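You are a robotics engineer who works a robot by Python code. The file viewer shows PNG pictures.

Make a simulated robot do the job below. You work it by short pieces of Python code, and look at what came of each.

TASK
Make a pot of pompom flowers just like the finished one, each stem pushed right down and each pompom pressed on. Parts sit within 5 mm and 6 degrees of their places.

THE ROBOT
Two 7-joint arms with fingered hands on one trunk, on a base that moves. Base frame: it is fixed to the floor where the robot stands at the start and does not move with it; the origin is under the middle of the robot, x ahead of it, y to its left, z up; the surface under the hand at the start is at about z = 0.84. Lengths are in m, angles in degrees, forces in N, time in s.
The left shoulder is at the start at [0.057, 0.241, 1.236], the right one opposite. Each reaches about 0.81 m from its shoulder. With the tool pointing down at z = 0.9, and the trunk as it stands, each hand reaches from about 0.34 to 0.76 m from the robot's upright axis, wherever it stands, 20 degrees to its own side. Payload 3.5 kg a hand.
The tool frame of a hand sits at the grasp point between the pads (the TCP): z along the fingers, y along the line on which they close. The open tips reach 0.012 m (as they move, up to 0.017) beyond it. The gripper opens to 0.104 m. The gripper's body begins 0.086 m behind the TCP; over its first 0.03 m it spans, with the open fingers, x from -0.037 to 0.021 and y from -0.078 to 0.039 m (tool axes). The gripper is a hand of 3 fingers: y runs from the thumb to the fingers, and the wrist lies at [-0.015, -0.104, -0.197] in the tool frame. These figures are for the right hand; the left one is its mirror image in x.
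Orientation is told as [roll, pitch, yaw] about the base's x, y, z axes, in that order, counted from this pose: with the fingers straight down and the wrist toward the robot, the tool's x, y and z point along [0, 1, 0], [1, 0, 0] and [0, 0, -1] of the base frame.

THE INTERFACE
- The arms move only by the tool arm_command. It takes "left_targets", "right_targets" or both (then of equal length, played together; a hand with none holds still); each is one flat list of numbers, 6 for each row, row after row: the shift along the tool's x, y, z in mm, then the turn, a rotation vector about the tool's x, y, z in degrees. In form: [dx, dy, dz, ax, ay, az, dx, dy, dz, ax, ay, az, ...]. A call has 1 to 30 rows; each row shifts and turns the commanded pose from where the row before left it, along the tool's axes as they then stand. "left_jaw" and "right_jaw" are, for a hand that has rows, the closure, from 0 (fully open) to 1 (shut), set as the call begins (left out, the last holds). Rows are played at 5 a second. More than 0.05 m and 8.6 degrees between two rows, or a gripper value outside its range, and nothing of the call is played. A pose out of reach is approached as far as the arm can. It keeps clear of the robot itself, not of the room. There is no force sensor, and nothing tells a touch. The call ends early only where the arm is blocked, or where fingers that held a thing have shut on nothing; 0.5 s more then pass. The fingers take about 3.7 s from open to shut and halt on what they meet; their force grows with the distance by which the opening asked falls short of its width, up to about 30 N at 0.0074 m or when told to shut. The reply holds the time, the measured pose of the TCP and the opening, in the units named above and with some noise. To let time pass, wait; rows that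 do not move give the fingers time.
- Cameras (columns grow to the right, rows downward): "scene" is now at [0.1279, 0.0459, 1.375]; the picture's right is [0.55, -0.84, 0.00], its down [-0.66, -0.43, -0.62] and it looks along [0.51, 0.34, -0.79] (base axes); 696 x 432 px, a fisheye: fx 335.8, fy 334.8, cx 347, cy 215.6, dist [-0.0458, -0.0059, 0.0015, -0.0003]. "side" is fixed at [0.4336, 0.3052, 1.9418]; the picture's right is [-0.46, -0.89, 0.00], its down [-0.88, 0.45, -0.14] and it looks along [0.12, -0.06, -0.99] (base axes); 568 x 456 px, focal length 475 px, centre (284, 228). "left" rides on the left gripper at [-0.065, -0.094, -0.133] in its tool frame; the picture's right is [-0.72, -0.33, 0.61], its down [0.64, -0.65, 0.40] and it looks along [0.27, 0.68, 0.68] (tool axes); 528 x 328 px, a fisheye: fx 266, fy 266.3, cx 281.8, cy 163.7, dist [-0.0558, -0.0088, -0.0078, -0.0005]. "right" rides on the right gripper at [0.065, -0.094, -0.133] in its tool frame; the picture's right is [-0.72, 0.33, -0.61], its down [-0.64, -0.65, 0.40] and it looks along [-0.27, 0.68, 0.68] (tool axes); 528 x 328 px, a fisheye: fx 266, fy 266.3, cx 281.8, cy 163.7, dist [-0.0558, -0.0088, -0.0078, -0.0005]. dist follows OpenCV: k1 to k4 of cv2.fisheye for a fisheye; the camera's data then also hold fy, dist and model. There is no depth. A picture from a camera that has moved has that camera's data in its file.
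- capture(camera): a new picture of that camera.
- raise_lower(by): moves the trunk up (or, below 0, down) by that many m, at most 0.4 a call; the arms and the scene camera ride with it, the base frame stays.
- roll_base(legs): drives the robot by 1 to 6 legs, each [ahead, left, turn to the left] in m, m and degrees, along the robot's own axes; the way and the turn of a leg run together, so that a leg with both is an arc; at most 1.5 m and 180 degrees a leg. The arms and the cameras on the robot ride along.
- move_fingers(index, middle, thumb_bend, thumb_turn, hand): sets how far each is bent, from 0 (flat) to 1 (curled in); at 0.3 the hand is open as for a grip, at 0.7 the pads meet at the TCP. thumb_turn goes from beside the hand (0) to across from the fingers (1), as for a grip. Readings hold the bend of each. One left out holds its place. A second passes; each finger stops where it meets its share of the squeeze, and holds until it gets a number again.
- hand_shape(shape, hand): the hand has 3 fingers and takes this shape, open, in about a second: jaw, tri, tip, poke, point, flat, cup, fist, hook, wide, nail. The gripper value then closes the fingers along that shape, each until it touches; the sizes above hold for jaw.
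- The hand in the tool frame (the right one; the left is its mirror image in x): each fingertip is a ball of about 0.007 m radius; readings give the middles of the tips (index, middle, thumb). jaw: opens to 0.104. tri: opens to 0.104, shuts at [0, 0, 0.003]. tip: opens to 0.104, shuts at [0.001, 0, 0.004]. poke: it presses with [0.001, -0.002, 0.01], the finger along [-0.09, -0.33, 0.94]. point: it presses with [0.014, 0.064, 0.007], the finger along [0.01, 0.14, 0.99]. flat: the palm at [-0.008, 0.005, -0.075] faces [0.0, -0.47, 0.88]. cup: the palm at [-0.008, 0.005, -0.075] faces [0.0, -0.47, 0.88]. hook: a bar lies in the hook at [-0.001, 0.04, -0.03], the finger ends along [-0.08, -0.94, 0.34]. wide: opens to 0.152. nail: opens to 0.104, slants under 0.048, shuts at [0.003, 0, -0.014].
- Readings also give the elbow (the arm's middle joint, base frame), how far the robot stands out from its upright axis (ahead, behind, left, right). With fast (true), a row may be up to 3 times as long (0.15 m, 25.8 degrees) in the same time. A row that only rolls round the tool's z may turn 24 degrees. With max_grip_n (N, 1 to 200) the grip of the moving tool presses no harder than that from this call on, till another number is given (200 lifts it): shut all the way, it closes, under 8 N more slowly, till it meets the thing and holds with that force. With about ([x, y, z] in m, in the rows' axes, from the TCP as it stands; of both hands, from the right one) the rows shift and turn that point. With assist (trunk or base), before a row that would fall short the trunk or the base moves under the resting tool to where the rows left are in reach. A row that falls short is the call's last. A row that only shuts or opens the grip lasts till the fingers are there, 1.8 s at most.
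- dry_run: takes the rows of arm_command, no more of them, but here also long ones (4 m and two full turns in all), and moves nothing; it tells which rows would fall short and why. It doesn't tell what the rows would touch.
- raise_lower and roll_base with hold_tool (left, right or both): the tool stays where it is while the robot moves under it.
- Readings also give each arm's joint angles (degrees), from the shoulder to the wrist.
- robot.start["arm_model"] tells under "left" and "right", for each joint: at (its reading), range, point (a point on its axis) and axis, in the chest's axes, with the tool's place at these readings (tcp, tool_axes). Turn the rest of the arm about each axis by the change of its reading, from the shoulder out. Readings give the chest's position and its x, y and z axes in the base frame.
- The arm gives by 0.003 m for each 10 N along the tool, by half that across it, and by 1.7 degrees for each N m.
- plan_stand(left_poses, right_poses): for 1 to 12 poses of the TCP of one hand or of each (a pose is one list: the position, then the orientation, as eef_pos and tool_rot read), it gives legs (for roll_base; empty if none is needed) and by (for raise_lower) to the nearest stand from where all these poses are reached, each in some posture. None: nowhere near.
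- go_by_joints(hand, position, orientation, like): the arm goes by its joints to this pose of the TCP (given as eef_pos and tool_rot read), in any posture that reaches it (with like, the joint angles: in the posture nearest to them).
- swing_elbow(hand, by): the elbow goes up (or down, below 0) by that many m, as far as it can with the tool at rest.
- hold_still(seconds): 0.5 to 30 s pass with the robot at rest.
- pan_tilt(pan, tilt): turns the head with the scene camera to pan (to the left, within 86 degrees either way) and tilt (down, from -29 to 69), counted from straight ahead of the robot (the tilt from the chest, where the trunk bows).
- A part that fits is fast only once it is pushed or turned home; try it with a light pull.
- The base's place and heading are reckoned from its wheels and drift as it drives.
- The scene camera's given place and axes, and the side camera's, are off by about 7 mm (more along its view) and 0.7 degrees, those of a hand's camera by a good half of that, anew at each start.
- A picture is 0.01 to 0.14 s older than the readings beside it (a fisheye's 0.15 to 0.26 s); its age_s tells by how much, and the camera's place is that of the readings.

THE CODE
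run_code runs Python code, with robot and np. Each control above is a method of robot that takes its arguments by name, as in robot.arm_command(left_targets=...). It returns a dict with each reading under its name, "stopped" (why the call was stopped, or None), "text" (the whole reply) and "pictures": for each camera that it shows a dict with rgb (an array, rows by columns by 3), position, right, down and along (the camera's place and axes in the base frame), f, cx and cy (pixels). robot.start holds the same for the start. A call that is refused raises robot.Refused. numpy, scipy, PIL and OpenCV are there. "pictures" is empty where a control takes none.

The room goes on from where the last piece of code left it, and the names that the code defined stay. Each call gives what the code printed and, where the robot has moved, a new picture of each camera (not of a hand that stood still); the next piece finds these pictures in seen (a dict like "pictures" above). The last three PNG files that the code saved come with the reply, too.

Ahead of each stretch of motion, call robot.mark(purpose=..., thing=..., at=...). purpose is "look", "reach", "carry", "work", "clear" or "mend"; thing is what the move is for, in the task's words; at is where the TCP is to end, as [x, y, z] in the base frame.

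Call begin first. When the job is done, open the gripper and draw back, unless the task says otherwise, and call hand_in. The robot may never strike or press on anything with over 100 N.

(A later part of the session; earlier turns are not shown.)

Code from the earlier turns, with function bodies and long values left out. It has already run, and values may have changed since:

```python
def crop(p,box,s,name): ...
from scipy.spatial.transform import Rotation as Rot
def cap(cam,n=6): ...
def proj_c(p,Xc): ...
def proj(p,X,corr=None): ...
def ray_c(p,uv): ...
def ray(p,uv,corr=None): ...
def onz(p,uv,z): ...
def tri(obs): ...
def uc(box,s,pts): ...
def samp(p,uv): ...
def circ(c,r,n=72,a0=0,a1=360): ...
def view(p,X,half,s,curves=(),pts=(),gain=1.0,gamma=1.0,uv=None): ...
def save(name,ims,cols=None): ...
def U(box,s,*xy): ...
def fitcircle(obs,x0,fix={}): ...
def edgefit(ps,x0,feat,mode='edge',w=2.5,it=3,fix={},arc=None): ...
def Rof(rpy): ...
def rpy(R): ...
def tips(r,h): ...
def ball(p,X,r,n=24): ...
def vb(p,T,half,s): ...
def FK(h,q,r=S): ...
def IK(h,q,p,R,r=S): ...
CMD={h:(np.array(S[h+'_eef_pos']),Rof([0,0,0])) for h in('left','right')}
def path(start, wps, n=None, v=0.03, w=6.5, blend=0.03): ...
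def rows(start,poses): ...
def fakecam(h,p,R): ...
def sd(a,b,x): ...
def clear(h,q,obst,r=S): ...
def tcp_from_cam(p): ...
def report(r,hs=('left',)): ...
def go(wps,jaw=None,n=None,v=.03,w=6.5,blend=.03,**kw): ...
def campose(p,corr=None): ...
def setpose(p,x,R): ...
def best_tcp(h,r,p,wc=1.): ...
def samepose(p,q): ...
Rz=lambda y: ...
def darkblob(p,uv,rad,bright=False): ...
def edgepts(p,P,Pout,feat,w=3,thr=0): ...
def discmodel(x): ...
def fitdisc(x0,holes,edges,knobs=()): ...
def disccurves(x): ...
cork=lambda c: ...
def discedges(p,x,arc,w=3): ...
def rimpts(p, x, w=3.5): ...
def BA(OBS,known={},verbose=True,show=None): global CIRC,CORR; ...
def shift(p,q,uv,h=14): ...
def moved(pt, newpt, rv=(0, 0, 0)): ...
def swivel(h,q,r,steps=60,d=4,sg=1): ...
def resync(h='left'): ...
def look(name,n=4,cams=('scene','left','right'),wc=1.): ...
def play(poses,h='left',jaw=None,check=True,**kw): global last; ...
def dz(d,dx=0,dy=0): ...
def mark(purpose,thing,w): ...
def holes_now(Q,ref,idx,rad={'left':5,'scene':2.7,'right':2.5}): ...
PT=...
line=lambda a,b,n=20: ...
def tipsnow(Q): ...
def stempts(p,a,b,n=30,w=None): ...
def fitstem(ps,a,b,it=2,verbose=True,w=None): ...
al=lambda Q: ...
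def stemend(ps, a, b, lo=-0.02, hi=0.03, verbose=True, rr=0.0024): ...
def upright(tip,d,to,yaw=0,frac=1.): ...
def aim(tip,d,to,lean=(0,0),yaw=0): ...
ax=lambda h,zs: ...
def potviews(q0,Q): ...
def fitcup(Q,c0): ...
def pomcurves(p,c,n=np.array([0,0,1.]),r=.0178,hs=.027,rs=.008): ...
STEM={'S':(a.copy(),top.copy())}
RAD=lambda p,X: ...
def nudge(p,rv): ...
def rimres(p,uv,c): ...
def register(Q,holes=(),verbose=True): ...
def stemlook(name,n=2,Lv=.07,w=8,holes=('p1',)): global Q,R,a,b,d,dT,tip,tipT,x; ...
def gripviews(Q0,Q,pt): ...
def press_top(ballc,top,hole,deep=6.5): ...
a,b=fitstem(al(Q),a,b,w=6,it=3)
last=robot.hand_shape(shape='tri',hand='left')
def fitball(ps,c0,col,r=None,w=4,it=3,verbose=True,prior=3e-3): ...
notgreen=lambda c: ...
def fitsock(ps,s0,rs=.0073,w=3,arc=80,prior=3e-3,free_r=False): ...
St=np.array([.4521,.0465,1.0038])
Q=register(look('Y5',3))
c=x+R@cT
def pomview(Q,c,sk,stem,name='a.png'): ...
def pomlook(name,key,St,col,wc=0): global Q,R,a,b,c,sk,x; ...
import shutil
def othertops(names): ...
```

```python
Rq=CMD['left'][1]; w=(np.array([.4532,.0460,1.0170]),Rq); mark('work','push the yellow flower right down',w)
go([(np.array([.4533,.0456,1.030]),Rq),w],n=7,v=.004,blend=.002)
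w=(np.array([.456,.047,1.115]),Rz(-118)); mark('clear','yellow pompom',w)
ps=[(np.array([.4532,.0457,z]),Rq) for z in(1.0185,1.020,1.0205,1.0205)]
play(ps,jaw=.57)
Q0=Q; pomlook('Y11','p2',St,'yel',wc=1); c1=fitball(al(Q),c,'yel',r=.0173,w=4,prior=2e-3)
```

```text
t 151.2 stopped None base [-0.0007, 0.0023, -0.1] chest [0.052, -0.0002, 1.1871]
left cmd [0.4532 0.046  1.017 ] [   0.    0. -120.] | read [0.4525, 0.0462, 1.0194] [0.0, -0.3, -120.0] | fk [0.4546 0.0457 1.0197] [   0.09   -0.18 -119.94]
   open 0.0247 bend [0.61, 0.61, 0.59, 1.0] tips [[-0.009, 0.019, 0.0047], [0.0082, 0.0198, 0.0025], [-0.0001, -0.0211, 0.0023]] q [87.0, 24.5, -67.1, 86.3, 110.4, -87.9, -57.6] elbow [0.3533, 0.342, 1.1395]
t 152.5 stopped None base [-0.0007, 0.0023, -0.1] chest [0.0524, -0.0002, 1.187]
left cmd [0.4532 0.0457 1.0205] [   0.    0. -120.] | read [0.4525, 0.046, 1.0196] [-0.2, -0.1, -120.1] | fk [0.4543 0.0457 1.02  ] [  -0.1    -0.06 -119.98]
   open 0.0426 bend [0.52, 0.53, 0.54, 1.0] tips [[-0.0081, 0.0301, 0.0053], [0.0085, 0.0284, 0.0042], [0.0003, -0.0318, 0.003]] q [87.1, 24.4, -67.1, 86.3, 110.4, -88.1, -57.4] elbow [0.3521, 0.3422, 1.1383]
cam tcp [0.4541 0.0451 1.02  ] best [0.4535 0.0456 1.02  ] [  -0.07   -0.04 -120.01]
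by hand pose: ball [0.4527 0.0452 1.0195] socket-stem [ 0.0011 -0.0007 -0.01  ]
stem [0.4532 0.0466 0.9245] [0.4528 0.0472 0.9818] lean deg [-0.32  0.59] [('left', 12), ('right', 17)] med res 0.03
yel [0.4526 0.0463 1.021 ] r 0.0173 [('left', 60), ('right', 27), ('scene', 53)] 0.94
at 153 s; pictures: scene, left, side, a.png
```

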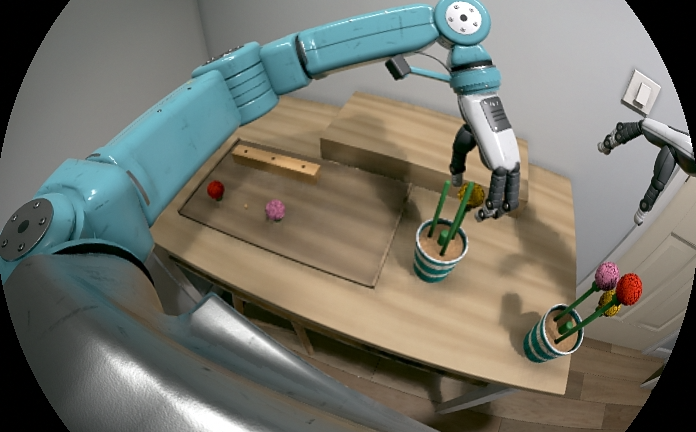

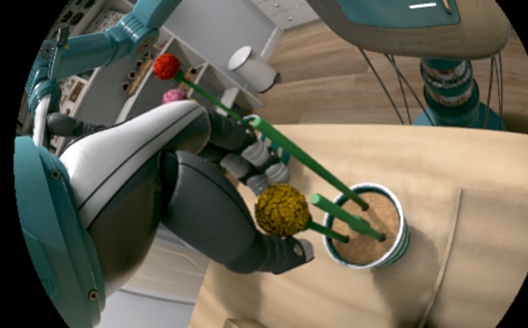

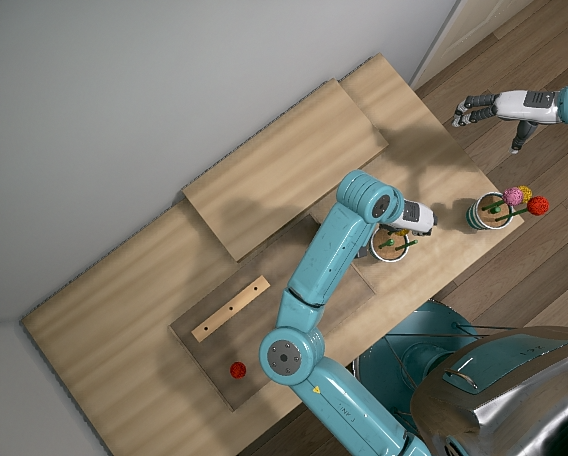

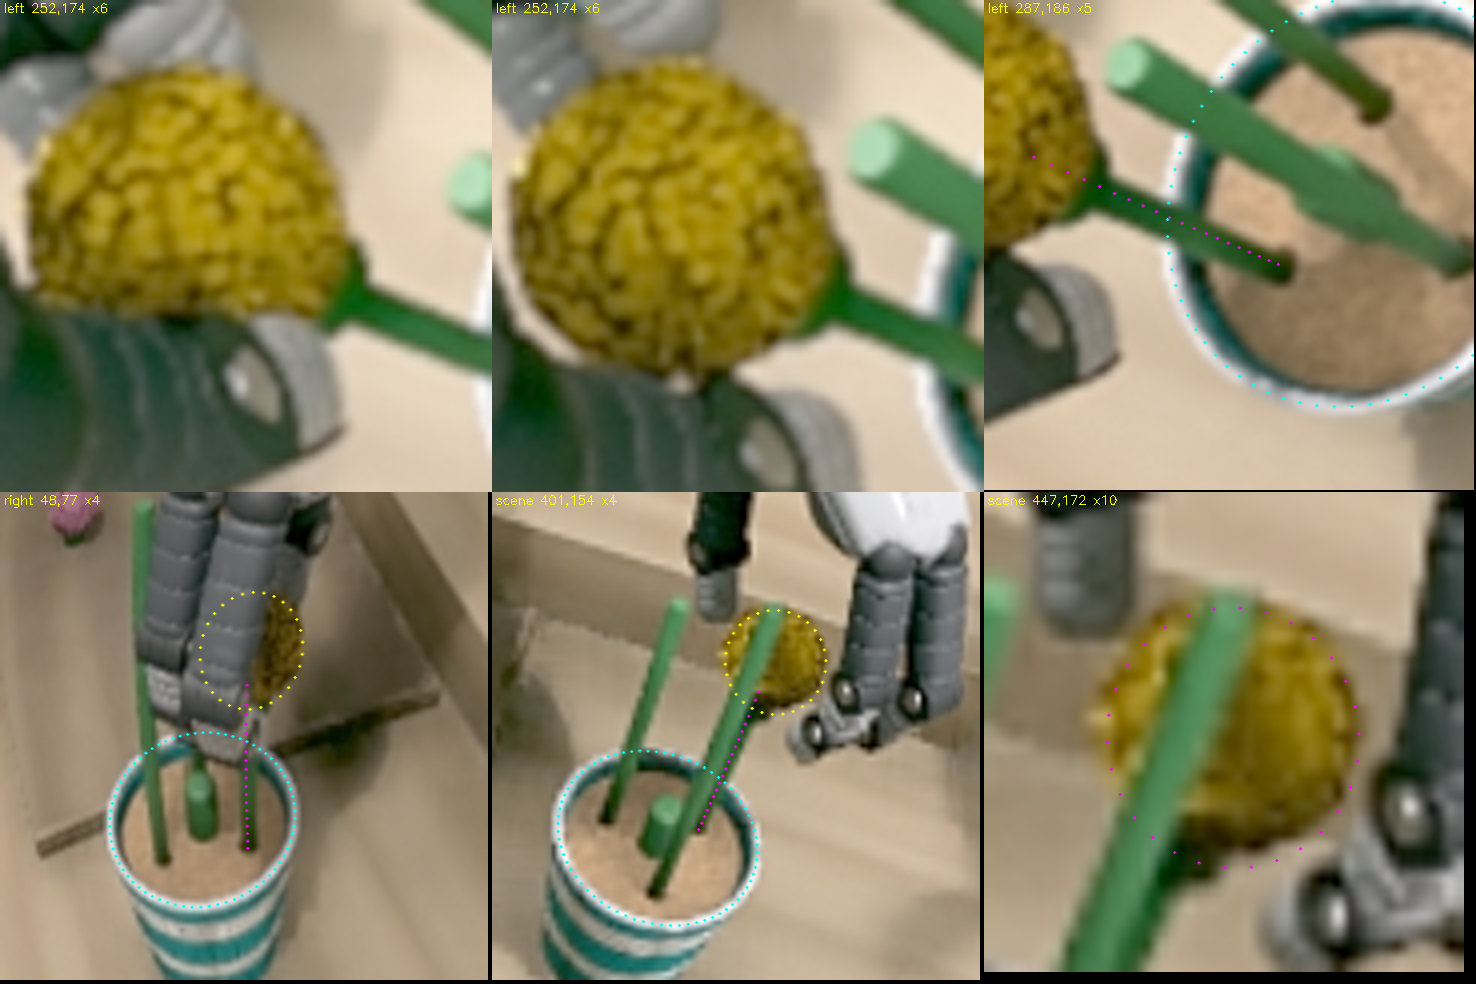

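```python
p,Rq=CMD['left']; g=np.r_[PT['pink'][:2],.8768]; mark('reach','pink pompom',g)
go([(p+[0,0,.04],Rq),(p+[.003,0,.10],Rq),(np.array([.42,.19,1.11]),Rz(-75)),(g+[0,0,.075],Rz(-35)),(g,Rz(-35))],jaw=.55,v=.032,w=7,blend=.035,n=29)
Q=look('K1',2); x,R=Q['left']['tcp']; T=tipsnow(Q); print(R.T@(PT['pink']-x))
save('a.png',[view(Q[k],PT['pink'],h,s,pomcurves(Q[k],PT['pink'],r=.0173,hs=.026,rs=.0075)+[np.vstack([ball(Q[k],t,.007) for t in T])],gamma=.8) for k,h,s in(('left',62,4),('right',25,10),('scene',31,8))],3)
```

```text
t 158.5 stopped None base [-0.0007, 0.0023, -0.1] chest [0.0506, -0.0005, 1.1881]
left cmd [0.3699 0.3397 0.8768] [  0.   0. -35.] | read [0.3697, 0.3396, 0.878] [0.1, -0.2, -35.2] | fk [0.3701 0.3388 0.8771] [  0.09  -0.23 -35.35]
   open 0.0468 bend [0.52, 0.52, 0.52, 1.0] tips [[-0.0095, 0.031, 0.0044], [0.0094, 0.0298, 0.0045], [0.0003, -0.0318, 0.003]] q [63.0, 95.2, -81.9, 129.0, 72.4, -30.2, 3.3] elbow [0.0752, 0.5431, 1.1902]
cam tcp [0.3704 0.34   0.8777] best [0.37   0.3395 0.8774] [  0.13  -0.19 -35.23]
[ 0.0001 -0.0002  0.0018]
at 159 s; pictures: scene, left, side, a.png
```

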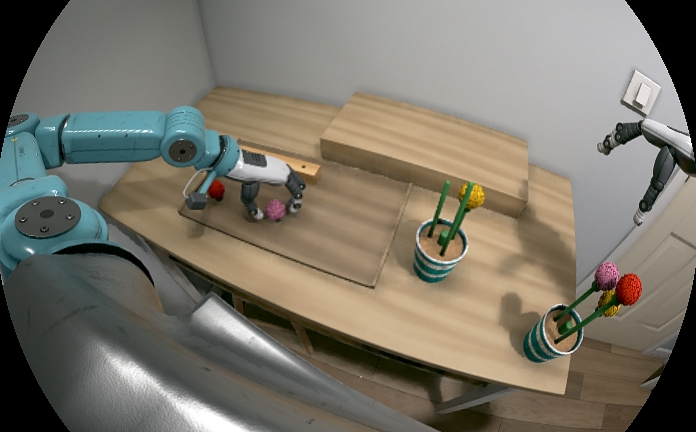

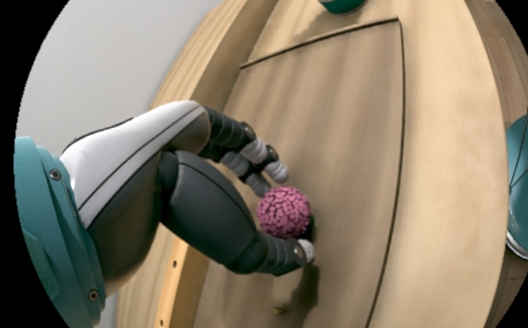

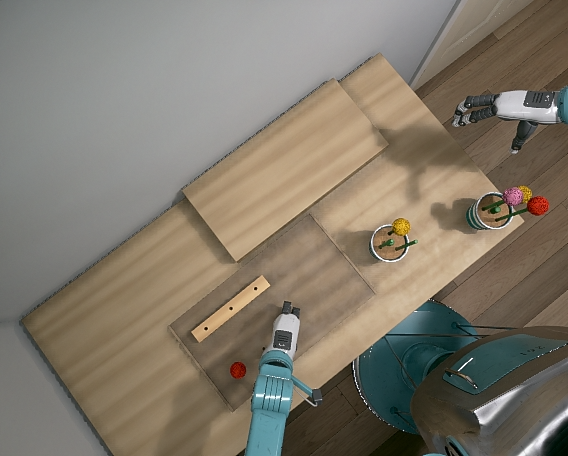

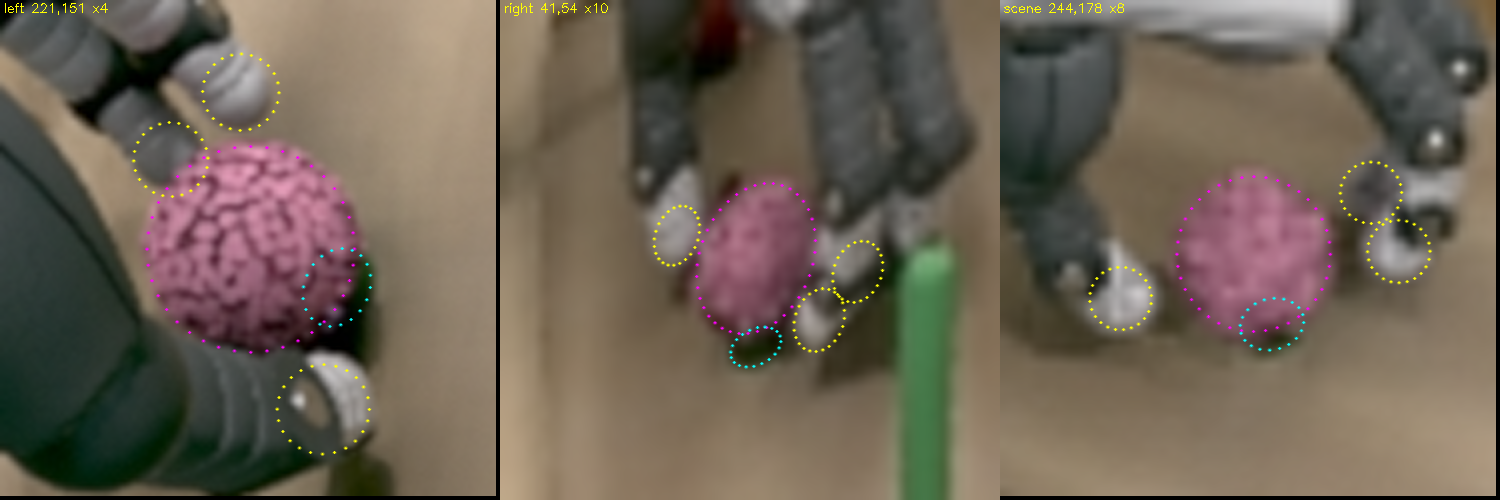

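```python
cT=R.T@(PT['pink']-x)
play([dz(-.0006)],jaw=1,max_grip_n=7)
assert .02<last['left_opening']<.032
cT=cT-[0,0,.0006]
Mt=np.array([.437,.080,1.039]); mark('carry','pink pompom onto the middle-length stem',Mt+[0,0,.018])
p,R=CMD['left']
go([(p+[0,0,.045],R),(np.array([.41,.22,1.10]),Rz(-52)),(Mt+[0,.015,.09],Rz(-62)),(Mt+[0,0,.068],Rz(-62))],v=.034,blend=.04,max_grip_n=12)
Q=register(look('K2',3)); x,R=Q['left']['tcp']; c=x+R@cT
for k,z,nm in(('p0',1.02,'M'),('p1',1.06,'L')):
    aa,bb=fitstem(al(Q),PT[k]+[0,0,.005],np.r_[PT[k][:2],z],w=4,it=2); STEM[nm]=(aa,stemend(al(Q),bb,aa,lo=-.004)); print(STEM[nm][1])
sk=fitsock([Q['right'],Q['scene']],c-[0,0,.026],rs=.0076); sk=fitsock(al(Q),sk,rs=.0076)
c1=fitball([Q['left'],Q['scene']],sk+[0,0,.026],'pink',r=.0173,w=3,prior=1.5e-3)
print('in tool',R.T@(sk-x),R.T@(c1-x),'axis',c1-sk)
pomview(Q,c1,sk,STEM['M'][1])
```

```text
t 160.1 stopped None base [-0.0007, 0.0023, -0.1] chest [0.0506, -0.0005, 1.1881]
left cmd [0.3699 0.3397 0.8762] [  0.   0. -35.] | read [0.3708, 0.3393, 0.876] [0.1, -0.2, -35.2] | fk [0.3696 0.339  0.8754] [  0.1   -0.11 -35.37]
   open 0.0285 bend [0.6, 0.61, 0.59, 1.0] tips [[-0.0091, 0.021, 0.0038], [0.0082, 0.019, 0.0038], [-0.001, -0.0205, 0.0031]] q [62.9, 95.1, -82.1, 128.9, 72.1, -30.1, 3.4] elbow [0.0752, 0.5431, 1.1902]
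t 164.4 stopped None base [-0.0007, 0.0023, -0.1] chest [0.0507, -0.0005, 1.1877]
left cmd [0.437 0.08  1.107] [  0.   0. -62.] | read [0.4369, 0.0803, 1.1057] [-0.1, 0.0, -62.1] | fk [0.4372 0.0795 1.1067] [  0.04  -0.08 -62.13]
   open 0.0259 bend [0.6, 0.61, 0.6, 1.0] tips [[-0.0091, 0.0201, 0.0037], [0.0094, 0.0181, 0.0036], [0.0003, -0.0205, 0.0035]] q [96.3, 41.2, -63.6, 115.9, 91.4, -77.1, 13.5] elbow [0.3146, 0.4153, 1.1924]
cam tcp [0.437  0.0807 1.1063] best [0.437  0.0801 1.1064] [ -0.    -0.01 -62.07]
  reg left [-0.6 -0.5] 33 0.09 []
  reg right [-0.17 -0.01] 41 0.06 []
  reg scene [0.05 0.28] 29 0.12 []
stem [0.4374 0.0801 0.9245] [0.4367 0.0801 1.02  ] lean deg [-0.46  0.05] [('left', 12), ('right', 22), ('scene', 18)] med res 0.13
end offsets [0.0197 0.0196 0.0205]
[0.4365 0.0802 1.0397]
stem [0.4161 0.05   0.9245] [0.4161 0.0497 1.06  ] lean deg [-0.01 -0.14] [('left', 23), ('right', 24), ('scene', 6)] med res 0.04
end offsets [0.0132 0.014  0.0146]
[0.4161 0.0497 1.074 ]
socket [0.4371 0.0809 1.0817] 0.0076 [('right', 24), ('scene', 24)] 0.29
socket [0.437  0.0809 1.0817] 0.0076 [('left', 24), ('right', 24), ('scene', 24)] 0.27
pink [0.4353 0.0792 1.1089] r 0.0173 [('left', 40), ('scene', 47)] 1.14
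in tool [ 0.0003 -0.0007  0.0248] [-0.0019 -0.     -0.0025] axis [-0.0017 -0.0017  0.0273]
at 164 s; pictures: scene, left, side, a.png
```

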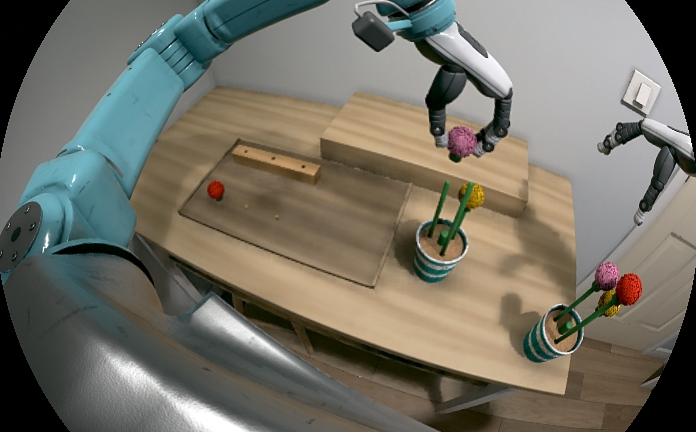

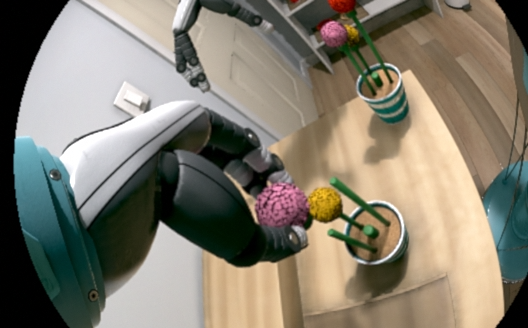

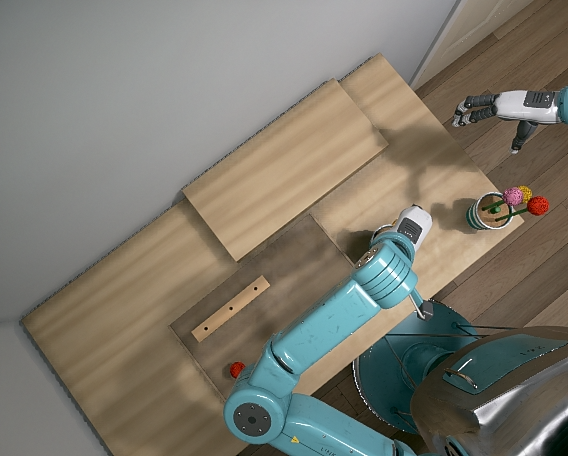

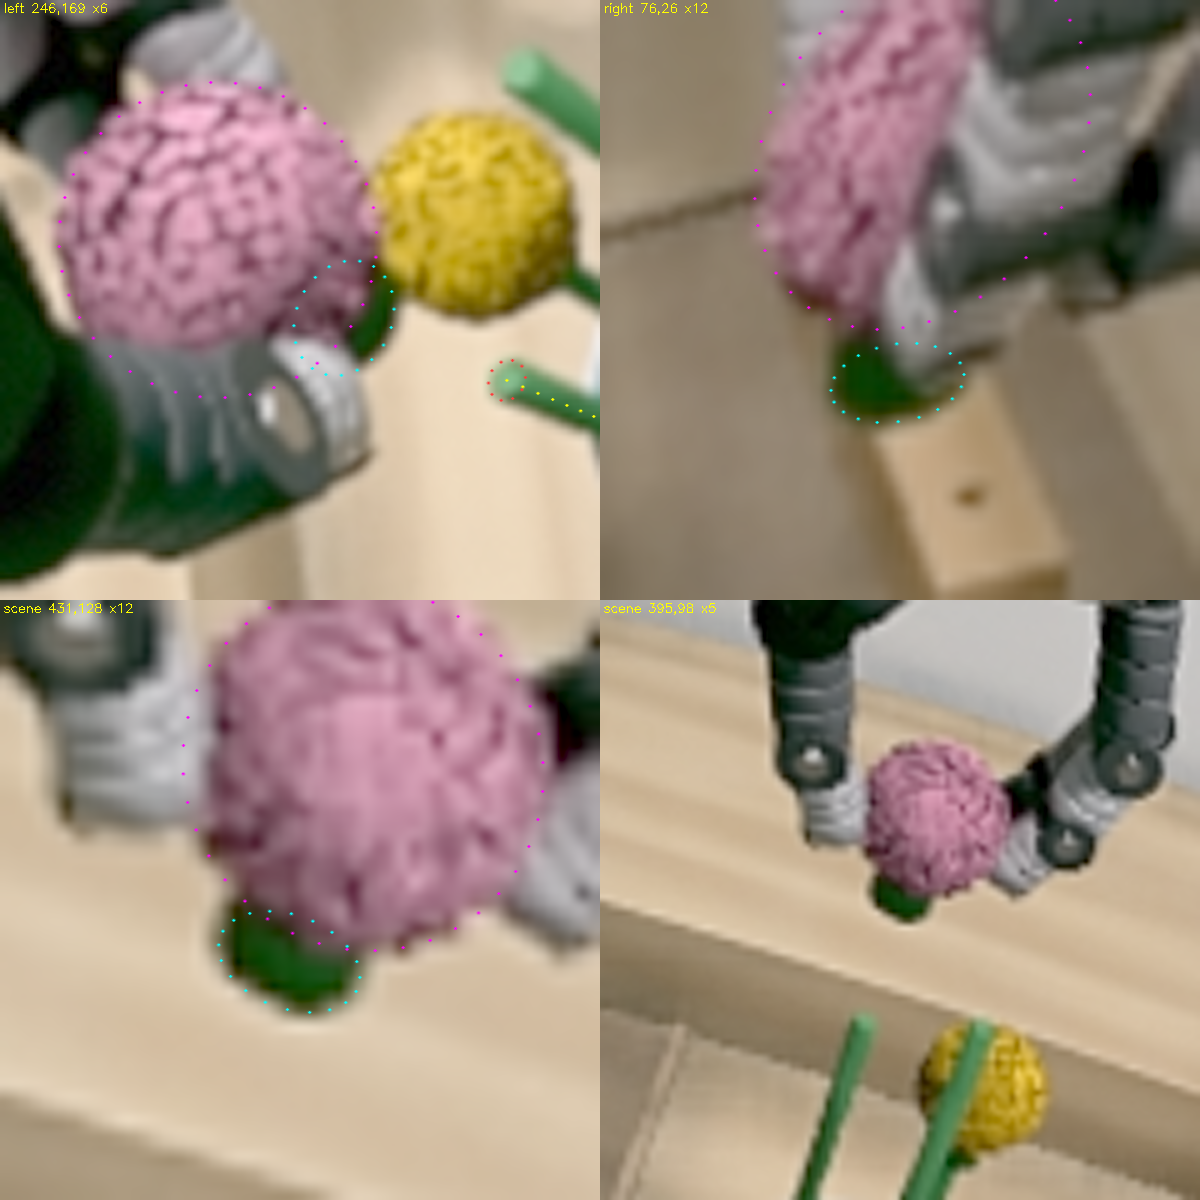

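```python
c1=fitball(al(Q),sk+[0,0,.0258],'pink',r=.0172,w=3,prior=np.array([2e-3,2e-3,5e-5])); dd=(c1-sk)/np.linalg.norm(c1-sk); print('tilt',np.degrees(dd[:2]))
sT=R.T@(sk-x); cT=R.T@(c1-x); Mt=np.array([.4366,.0802,1.0392]); PT['p0']=np.array([.4369,.0802,.9195]); PT['p1']=np.array([.4161,.0499,.9195])
dd=np.r_[dd[:2]*.7,1]; dd/=np.linalg.norm(dd)
go([aim(sk,dd,Mt+[0,0,.007])],n=6)
Q=register(look('K3',3)); x,R=Q['left']['tcp']; c=x+R@cT; sk=x+R@sT; print('socket by hand pose',sk-Mt)
c1=fitball(al(Q),c,'pink',r=.0172,w=3,prior=np.array([2e-3,2e-3,2e-4])); print(c1-c)
pomview(Q,c,sk,Mt)
```

```text
pink [0.4357 0.079  1.1088] r 0.0172 [('left', 40), ('right', 31), ('scene', 49)] 1.18
tilt [-2.638  -3.9672]
t 166.1 stopped None base [-0.0007, 0.0023, -0.1] chest [0.0506, -0.0004, 1.1877]
left cmd [0.4374 0.0805 1.0715] [ -2.93  -1.58 -61.96] | read [0.4387, 0.0818, 1.0726] [-2.9, -1.8, -62.0] | fk [0.4373 0.0803 1.071 ] [ -2.9   -1.78 -62.06]
   open 0.0259 bend [0.6, 0.61, 0.6, 1.0] tips [[-0.0091, 0.0201, 0.0037], [0.0094, 0.0181, 0.0036], [0.0003, -0.0205, 0.0035]] q [90.1, 43.8, -64.2, 117.6, 89.3, -72.0, 12.0] elbow [0.3057, 0.4328, 1.1659]
cam tcp [0.4379 0.0808 1.0718] best [0.4379 0.0809 1.0717] [ -2.89  -1.76 -62.02]
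  reg left [-0.41  0.27] 35 0.08 []
  reg right [-0.29  0.05] 37 0.06 []
  reg scene [0.02 0.33] 33 0.1 []
socket by hand pose [0.0005 0.0002 0.0078]
pink [0.4367 0.0789 1.0731] r 0.0172 [('left', 40), ('right', 30), ('scene', 51)] 1.02
[ 0.0001 -0.001  -0.001 ]
at 166 s; pictures: scene, left, side, a.png
```

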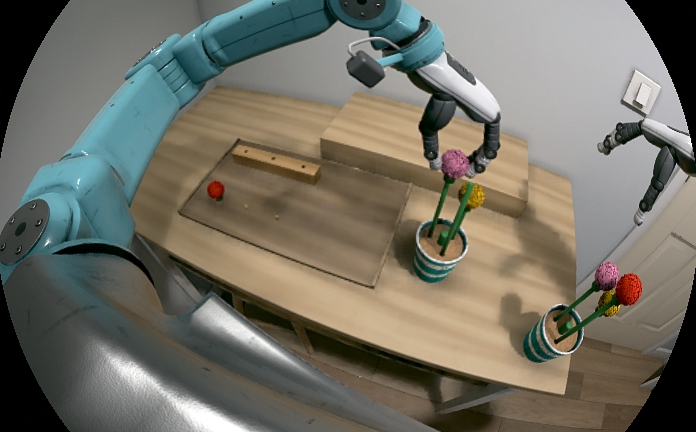

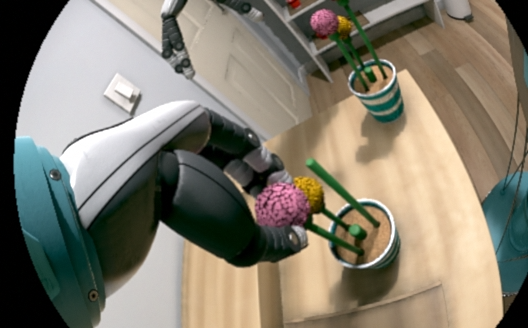

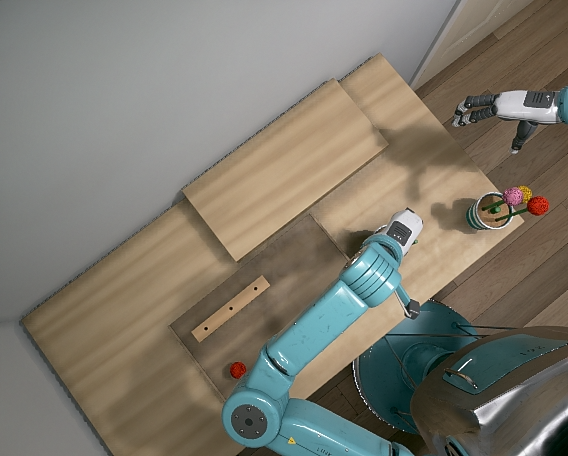

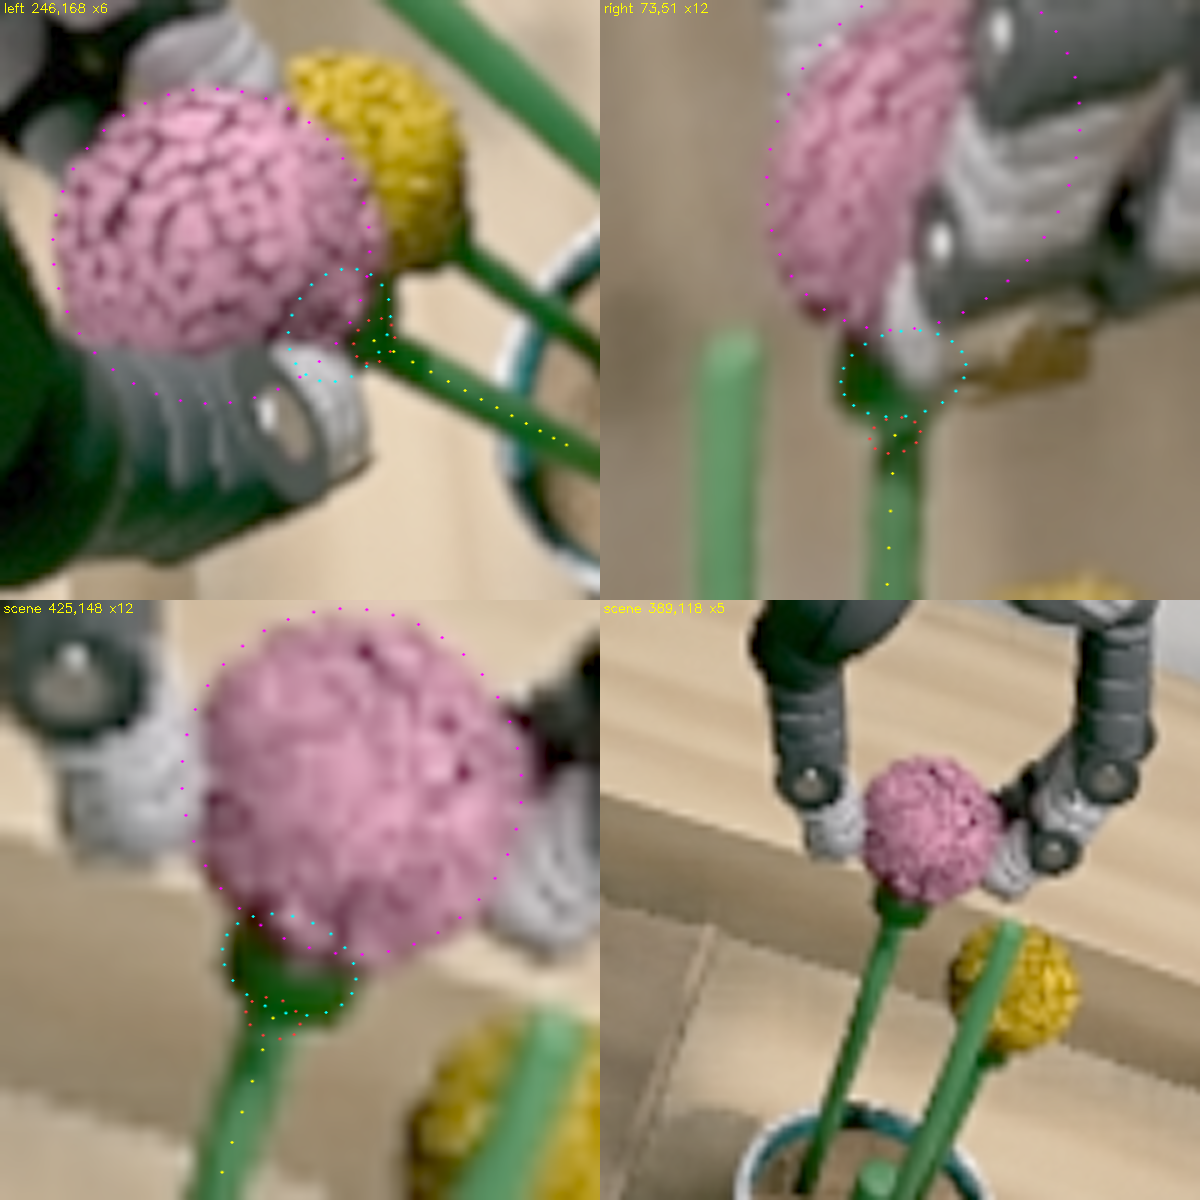

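```python
Q0=Q; Mt=np.array([.4370,.0801,1.0392]); mark('work','press the pink pompom on',dz(-.017,.0004,.0003))
go([dz(-.003,.0004,.0003),dz(-.0125,.0004,.0003)],n=6,v=.004,blend=.001)
pomlook('K4','p0',Mt,'pink')
lag=x[2]-CMD['left'][0][2]; sh,cc=shift(Q0['left'],Q['left'],(280,203),14); print('lag',lag,'shift in hand',sh,cc)
shutil.copy('a.png','b.png')
if lag<.0018 and np.linalg.norm(sh)<1.5 and np.degrees(np.linalg.norm((b-a)[:2])/(b-a)[2])<1.5:
    Q0=Q; go([dz(-.0098,0,.001)],n=6)
    pomlook('K5','p0',Mt,'pink'); print('lag',x[2]-CMD['left'][0][2],shift(Q0['left'],Q['left'],(280,203),14)); c1=fitball(al(Q),c,'pink',r=.0172,w=4,prior=2e-3)
```

```text
t 167.6 stopped None base [-0.0007, 0.0023, -0.1] chest [0.0507, -0.0005, 1.1877]
left cmd [0.4378 0.0808 1.059 ] [ -2.93  -1.58 -61.96] | read [0.4382, 0.0812, 1.0587] [-2.9, -1.8, -62.0] | fk [0.4372 0.0811 1.0581] [ -2.93  -1.78 -62.12]
   open 0.0259 bend [0.6, 0.61, 0.6, 1.0] tips [[-0.0091, 0.0201, 0.0037], [0.0094, 0.0181, 0.0036], [0.0003, -0.0205, 0.0035]] q [88.4, 44.4, -64.8, 118.3, 87.9, -70.8, 11.6] elbow [0.3015, 0.4351, 1.1575]
cam tcp [0.4376 0.0817 1.0583] best [0.4377 0.0813 1.0584] [ -2.87  -1.82 -62.06]
by hand pose: ball [0.4364 0.0804 1.0608] socket-stem [-0.0001  0.0007 -0.0056]
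stem [0.4372 0.0802 0.9245] [0.4364 0.0805 1.0172] lean deg [-0.51  0.16] [('left', 14), ('right', 23), ('scene', 18)] med res 0.12
lag -0.0006832135434489128 shift in hand [-0.0132  0.0109] 0.9992026573107716
t 169.5 stopped None base [-0.0007, 0.0023, -0.1] chest [0.0502, -0.0006, 1.1878]
left cmd [0.4378 0.0818 1.0492] [ -2.93  -1.58 -61.96] | read [0.4382, 0.0802, 1.0531] [-2.8, -2.1, -62.1] | fk [0.4376 0.0804 1.0533] [ -2.79  -2.15 -62.08]
   open 0.027 bend [0.61, 0.62, 0.59, 1.0] tips [[-0.0091, 0.019, 0.0035], [0.0098, 0.0182, 0.0022], [0.0003, -0.0205, 0.0035]] q [87.6, 44.6, -65.0, 118.6, 87.0, -70.0, 11.5] elbow [0.3016, 0.4336, 1.154]
cam tcp [0.438  0.0818 1.0533] best [0.438  0.0808 1.0532] [ -2.74  -2.16 -62.09]
by hand pose: ball [0.4367 0.0798 1.0557] socket-stem [ 0.0003  0.0001 -0.0107]
stem [0.4374 0.0801 0.9245] [0.4368 0.0802 1.0172] lean deg [-0.39  0.1 ] [('left', 16), ('right', 22), ('scene', 20)] med res 0.1
lag 0.004001114687173901 (array([0.0434, 0.0641]), 0.971345779575267)
pink [0.4364 0.0795 1.0563] r 0.0172 [('left', 37), ('right', 32), ('scene', 54)] 1.04
at 170 s; pictures: scene, left, side, b.png, a.png
```

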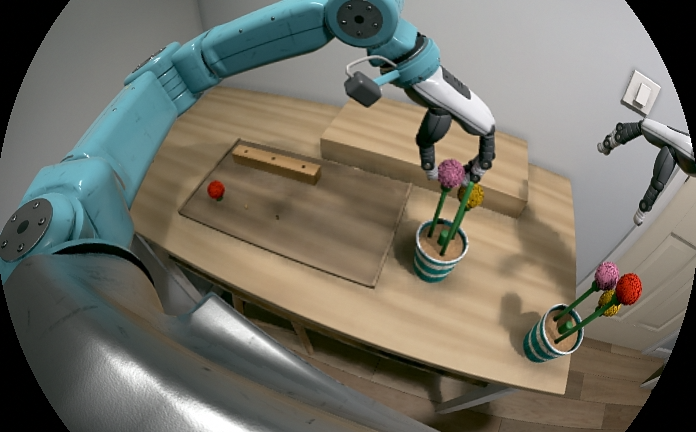

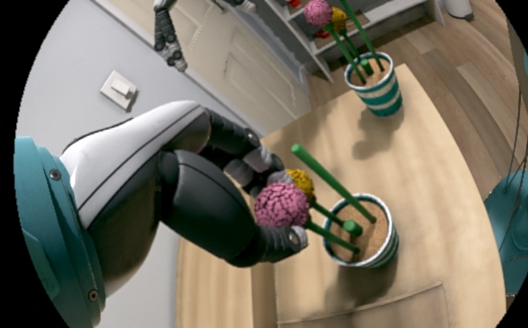

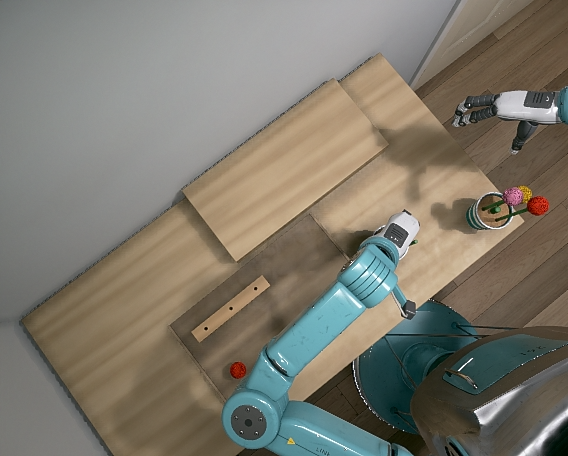

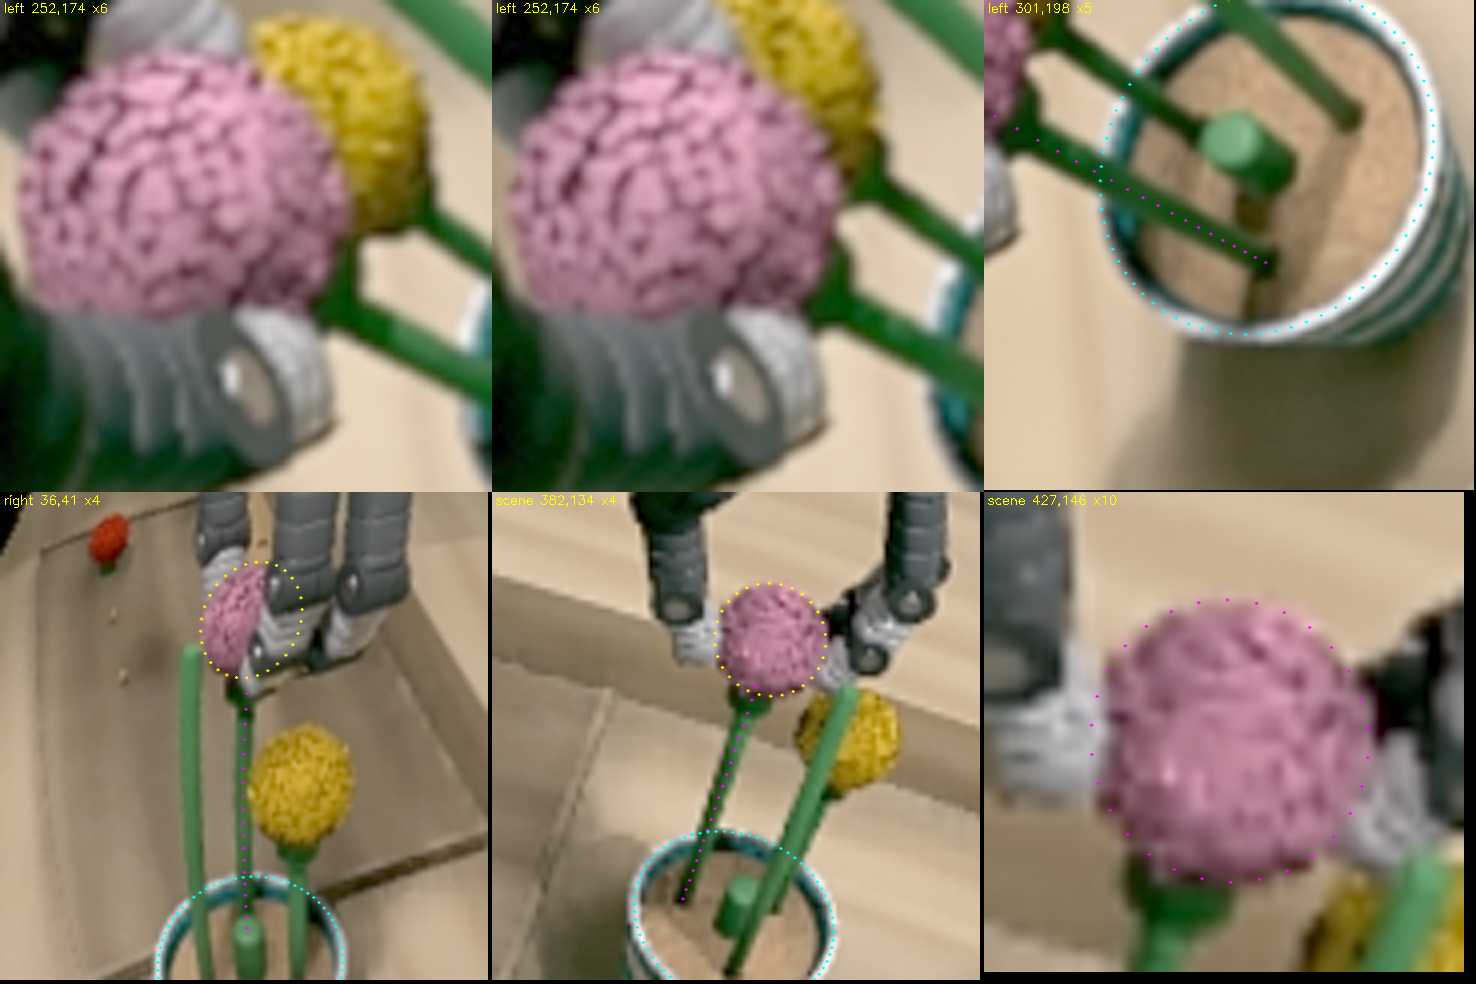

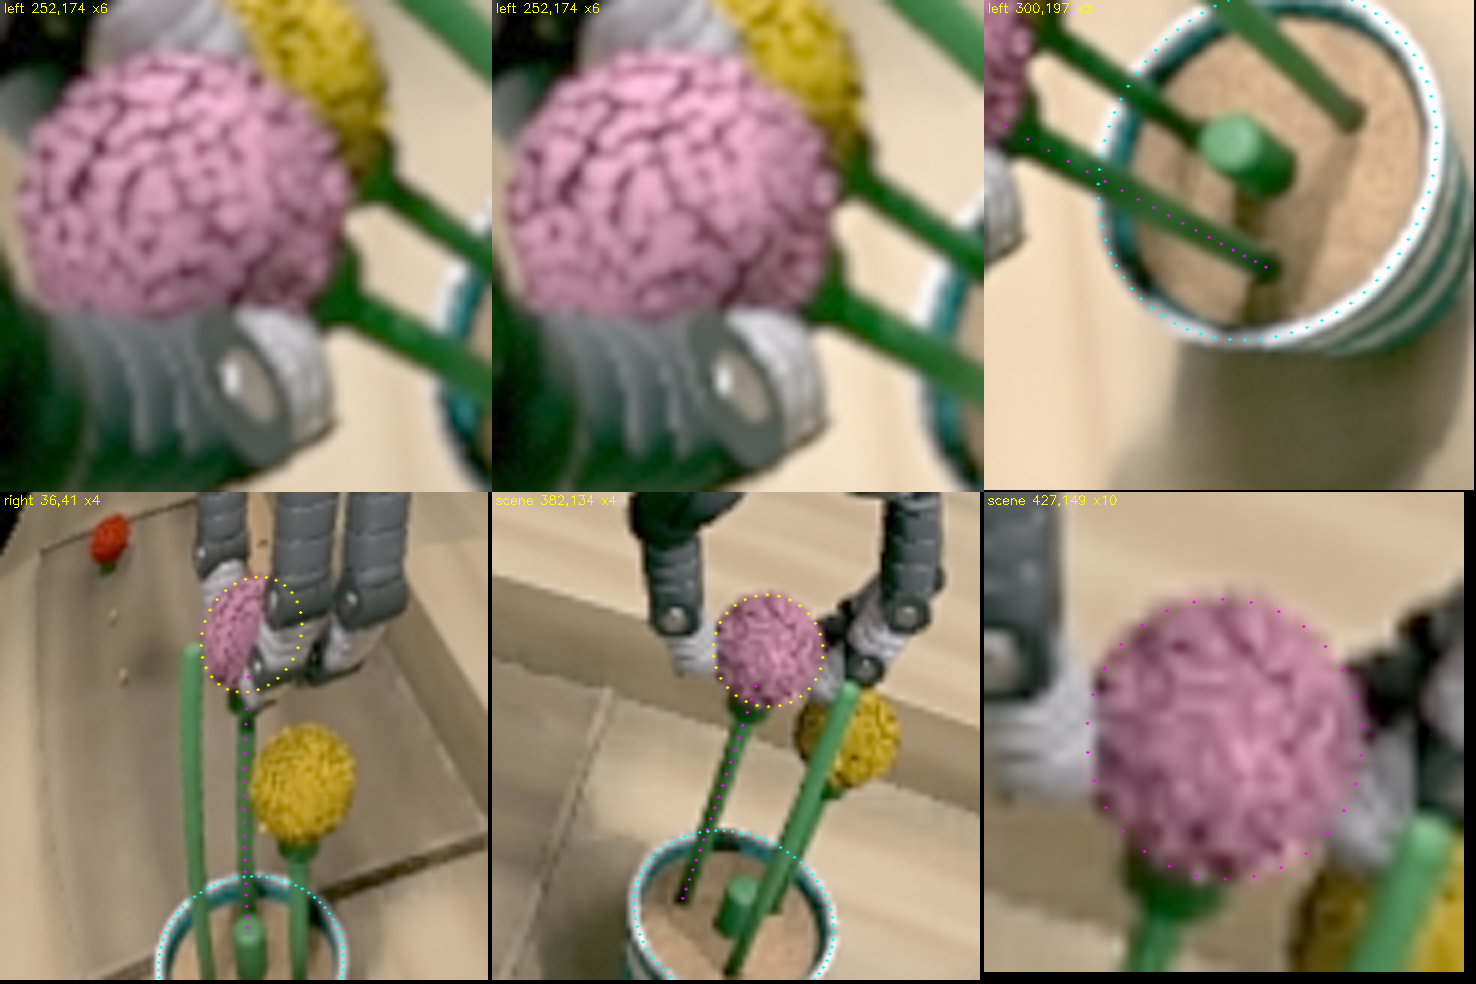

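```python
Q0=Q; seat=(np.array([.4380,.0810,1.0540]),CMD['left'][1])
def pulltest(seat,hole):
    Qr=Rot.from_rotvec(np.radians([0,1.1,0])).as_matrix(); p=seat[0]+[0,0,.0135]
    w=(hole+Qr@(p-hole),Qr@seat[1]); go([(seat[0]+[0,0,.012],seat[1]),w],n=7,v=.005,w=.6,blend=.001)
mark('work','try the pink pompom with a light pull',seat[0]+[0,0,.013])
pulltest(seat,PT['p0'])
pomlook('K6','p0',Mt,'pink')
```

```text
t 171.1 stopped None base [-0.0007, 0.0023, -0.1] chest [0.0508, -0.0007, 1.1877]
left cmd [0.4408 0.081  1.0675] [ -3.9   -1.07 -61.94] | read [0.4415, 0.0815, 1.0684] [-3.8, -1.0, -62.0] | fk [0.4408 0.0804 1.0667] [ -3.73  -1.04 -62.05]
   open 0.0269 bend [0.61, 0.62, 0.59, 1.0] tips [[-0.0093, 0.0199, 0.0035], [0.0098, 0.0182, 0.0022], [0.0003, -0.0205, 0.0035]] q [89.5, 43.2, -64.2, 116.1, 89.7, -72.5, 11.1] elbow [0.3088, 0.4263, 1.1615]
cam tcp [0.4422 0.0814 1.0671] best [0.4415 0.0811 1.0674] [ -3.74  -1.02 -62.01]
by hand pose: ball [0.4403 0.0801 1.0699] socket-stem [0.0033 0.0006 0.0035]
stem [0.436  0.0807 0.9245] [0.4382 0.0805 1.0172] lean deg [ 1.37 -0.15] [('left', 15), ('right', 19), ('scene', 19)] med res 0.06
at 171 s; pictures: scene, left, side, a.png
```

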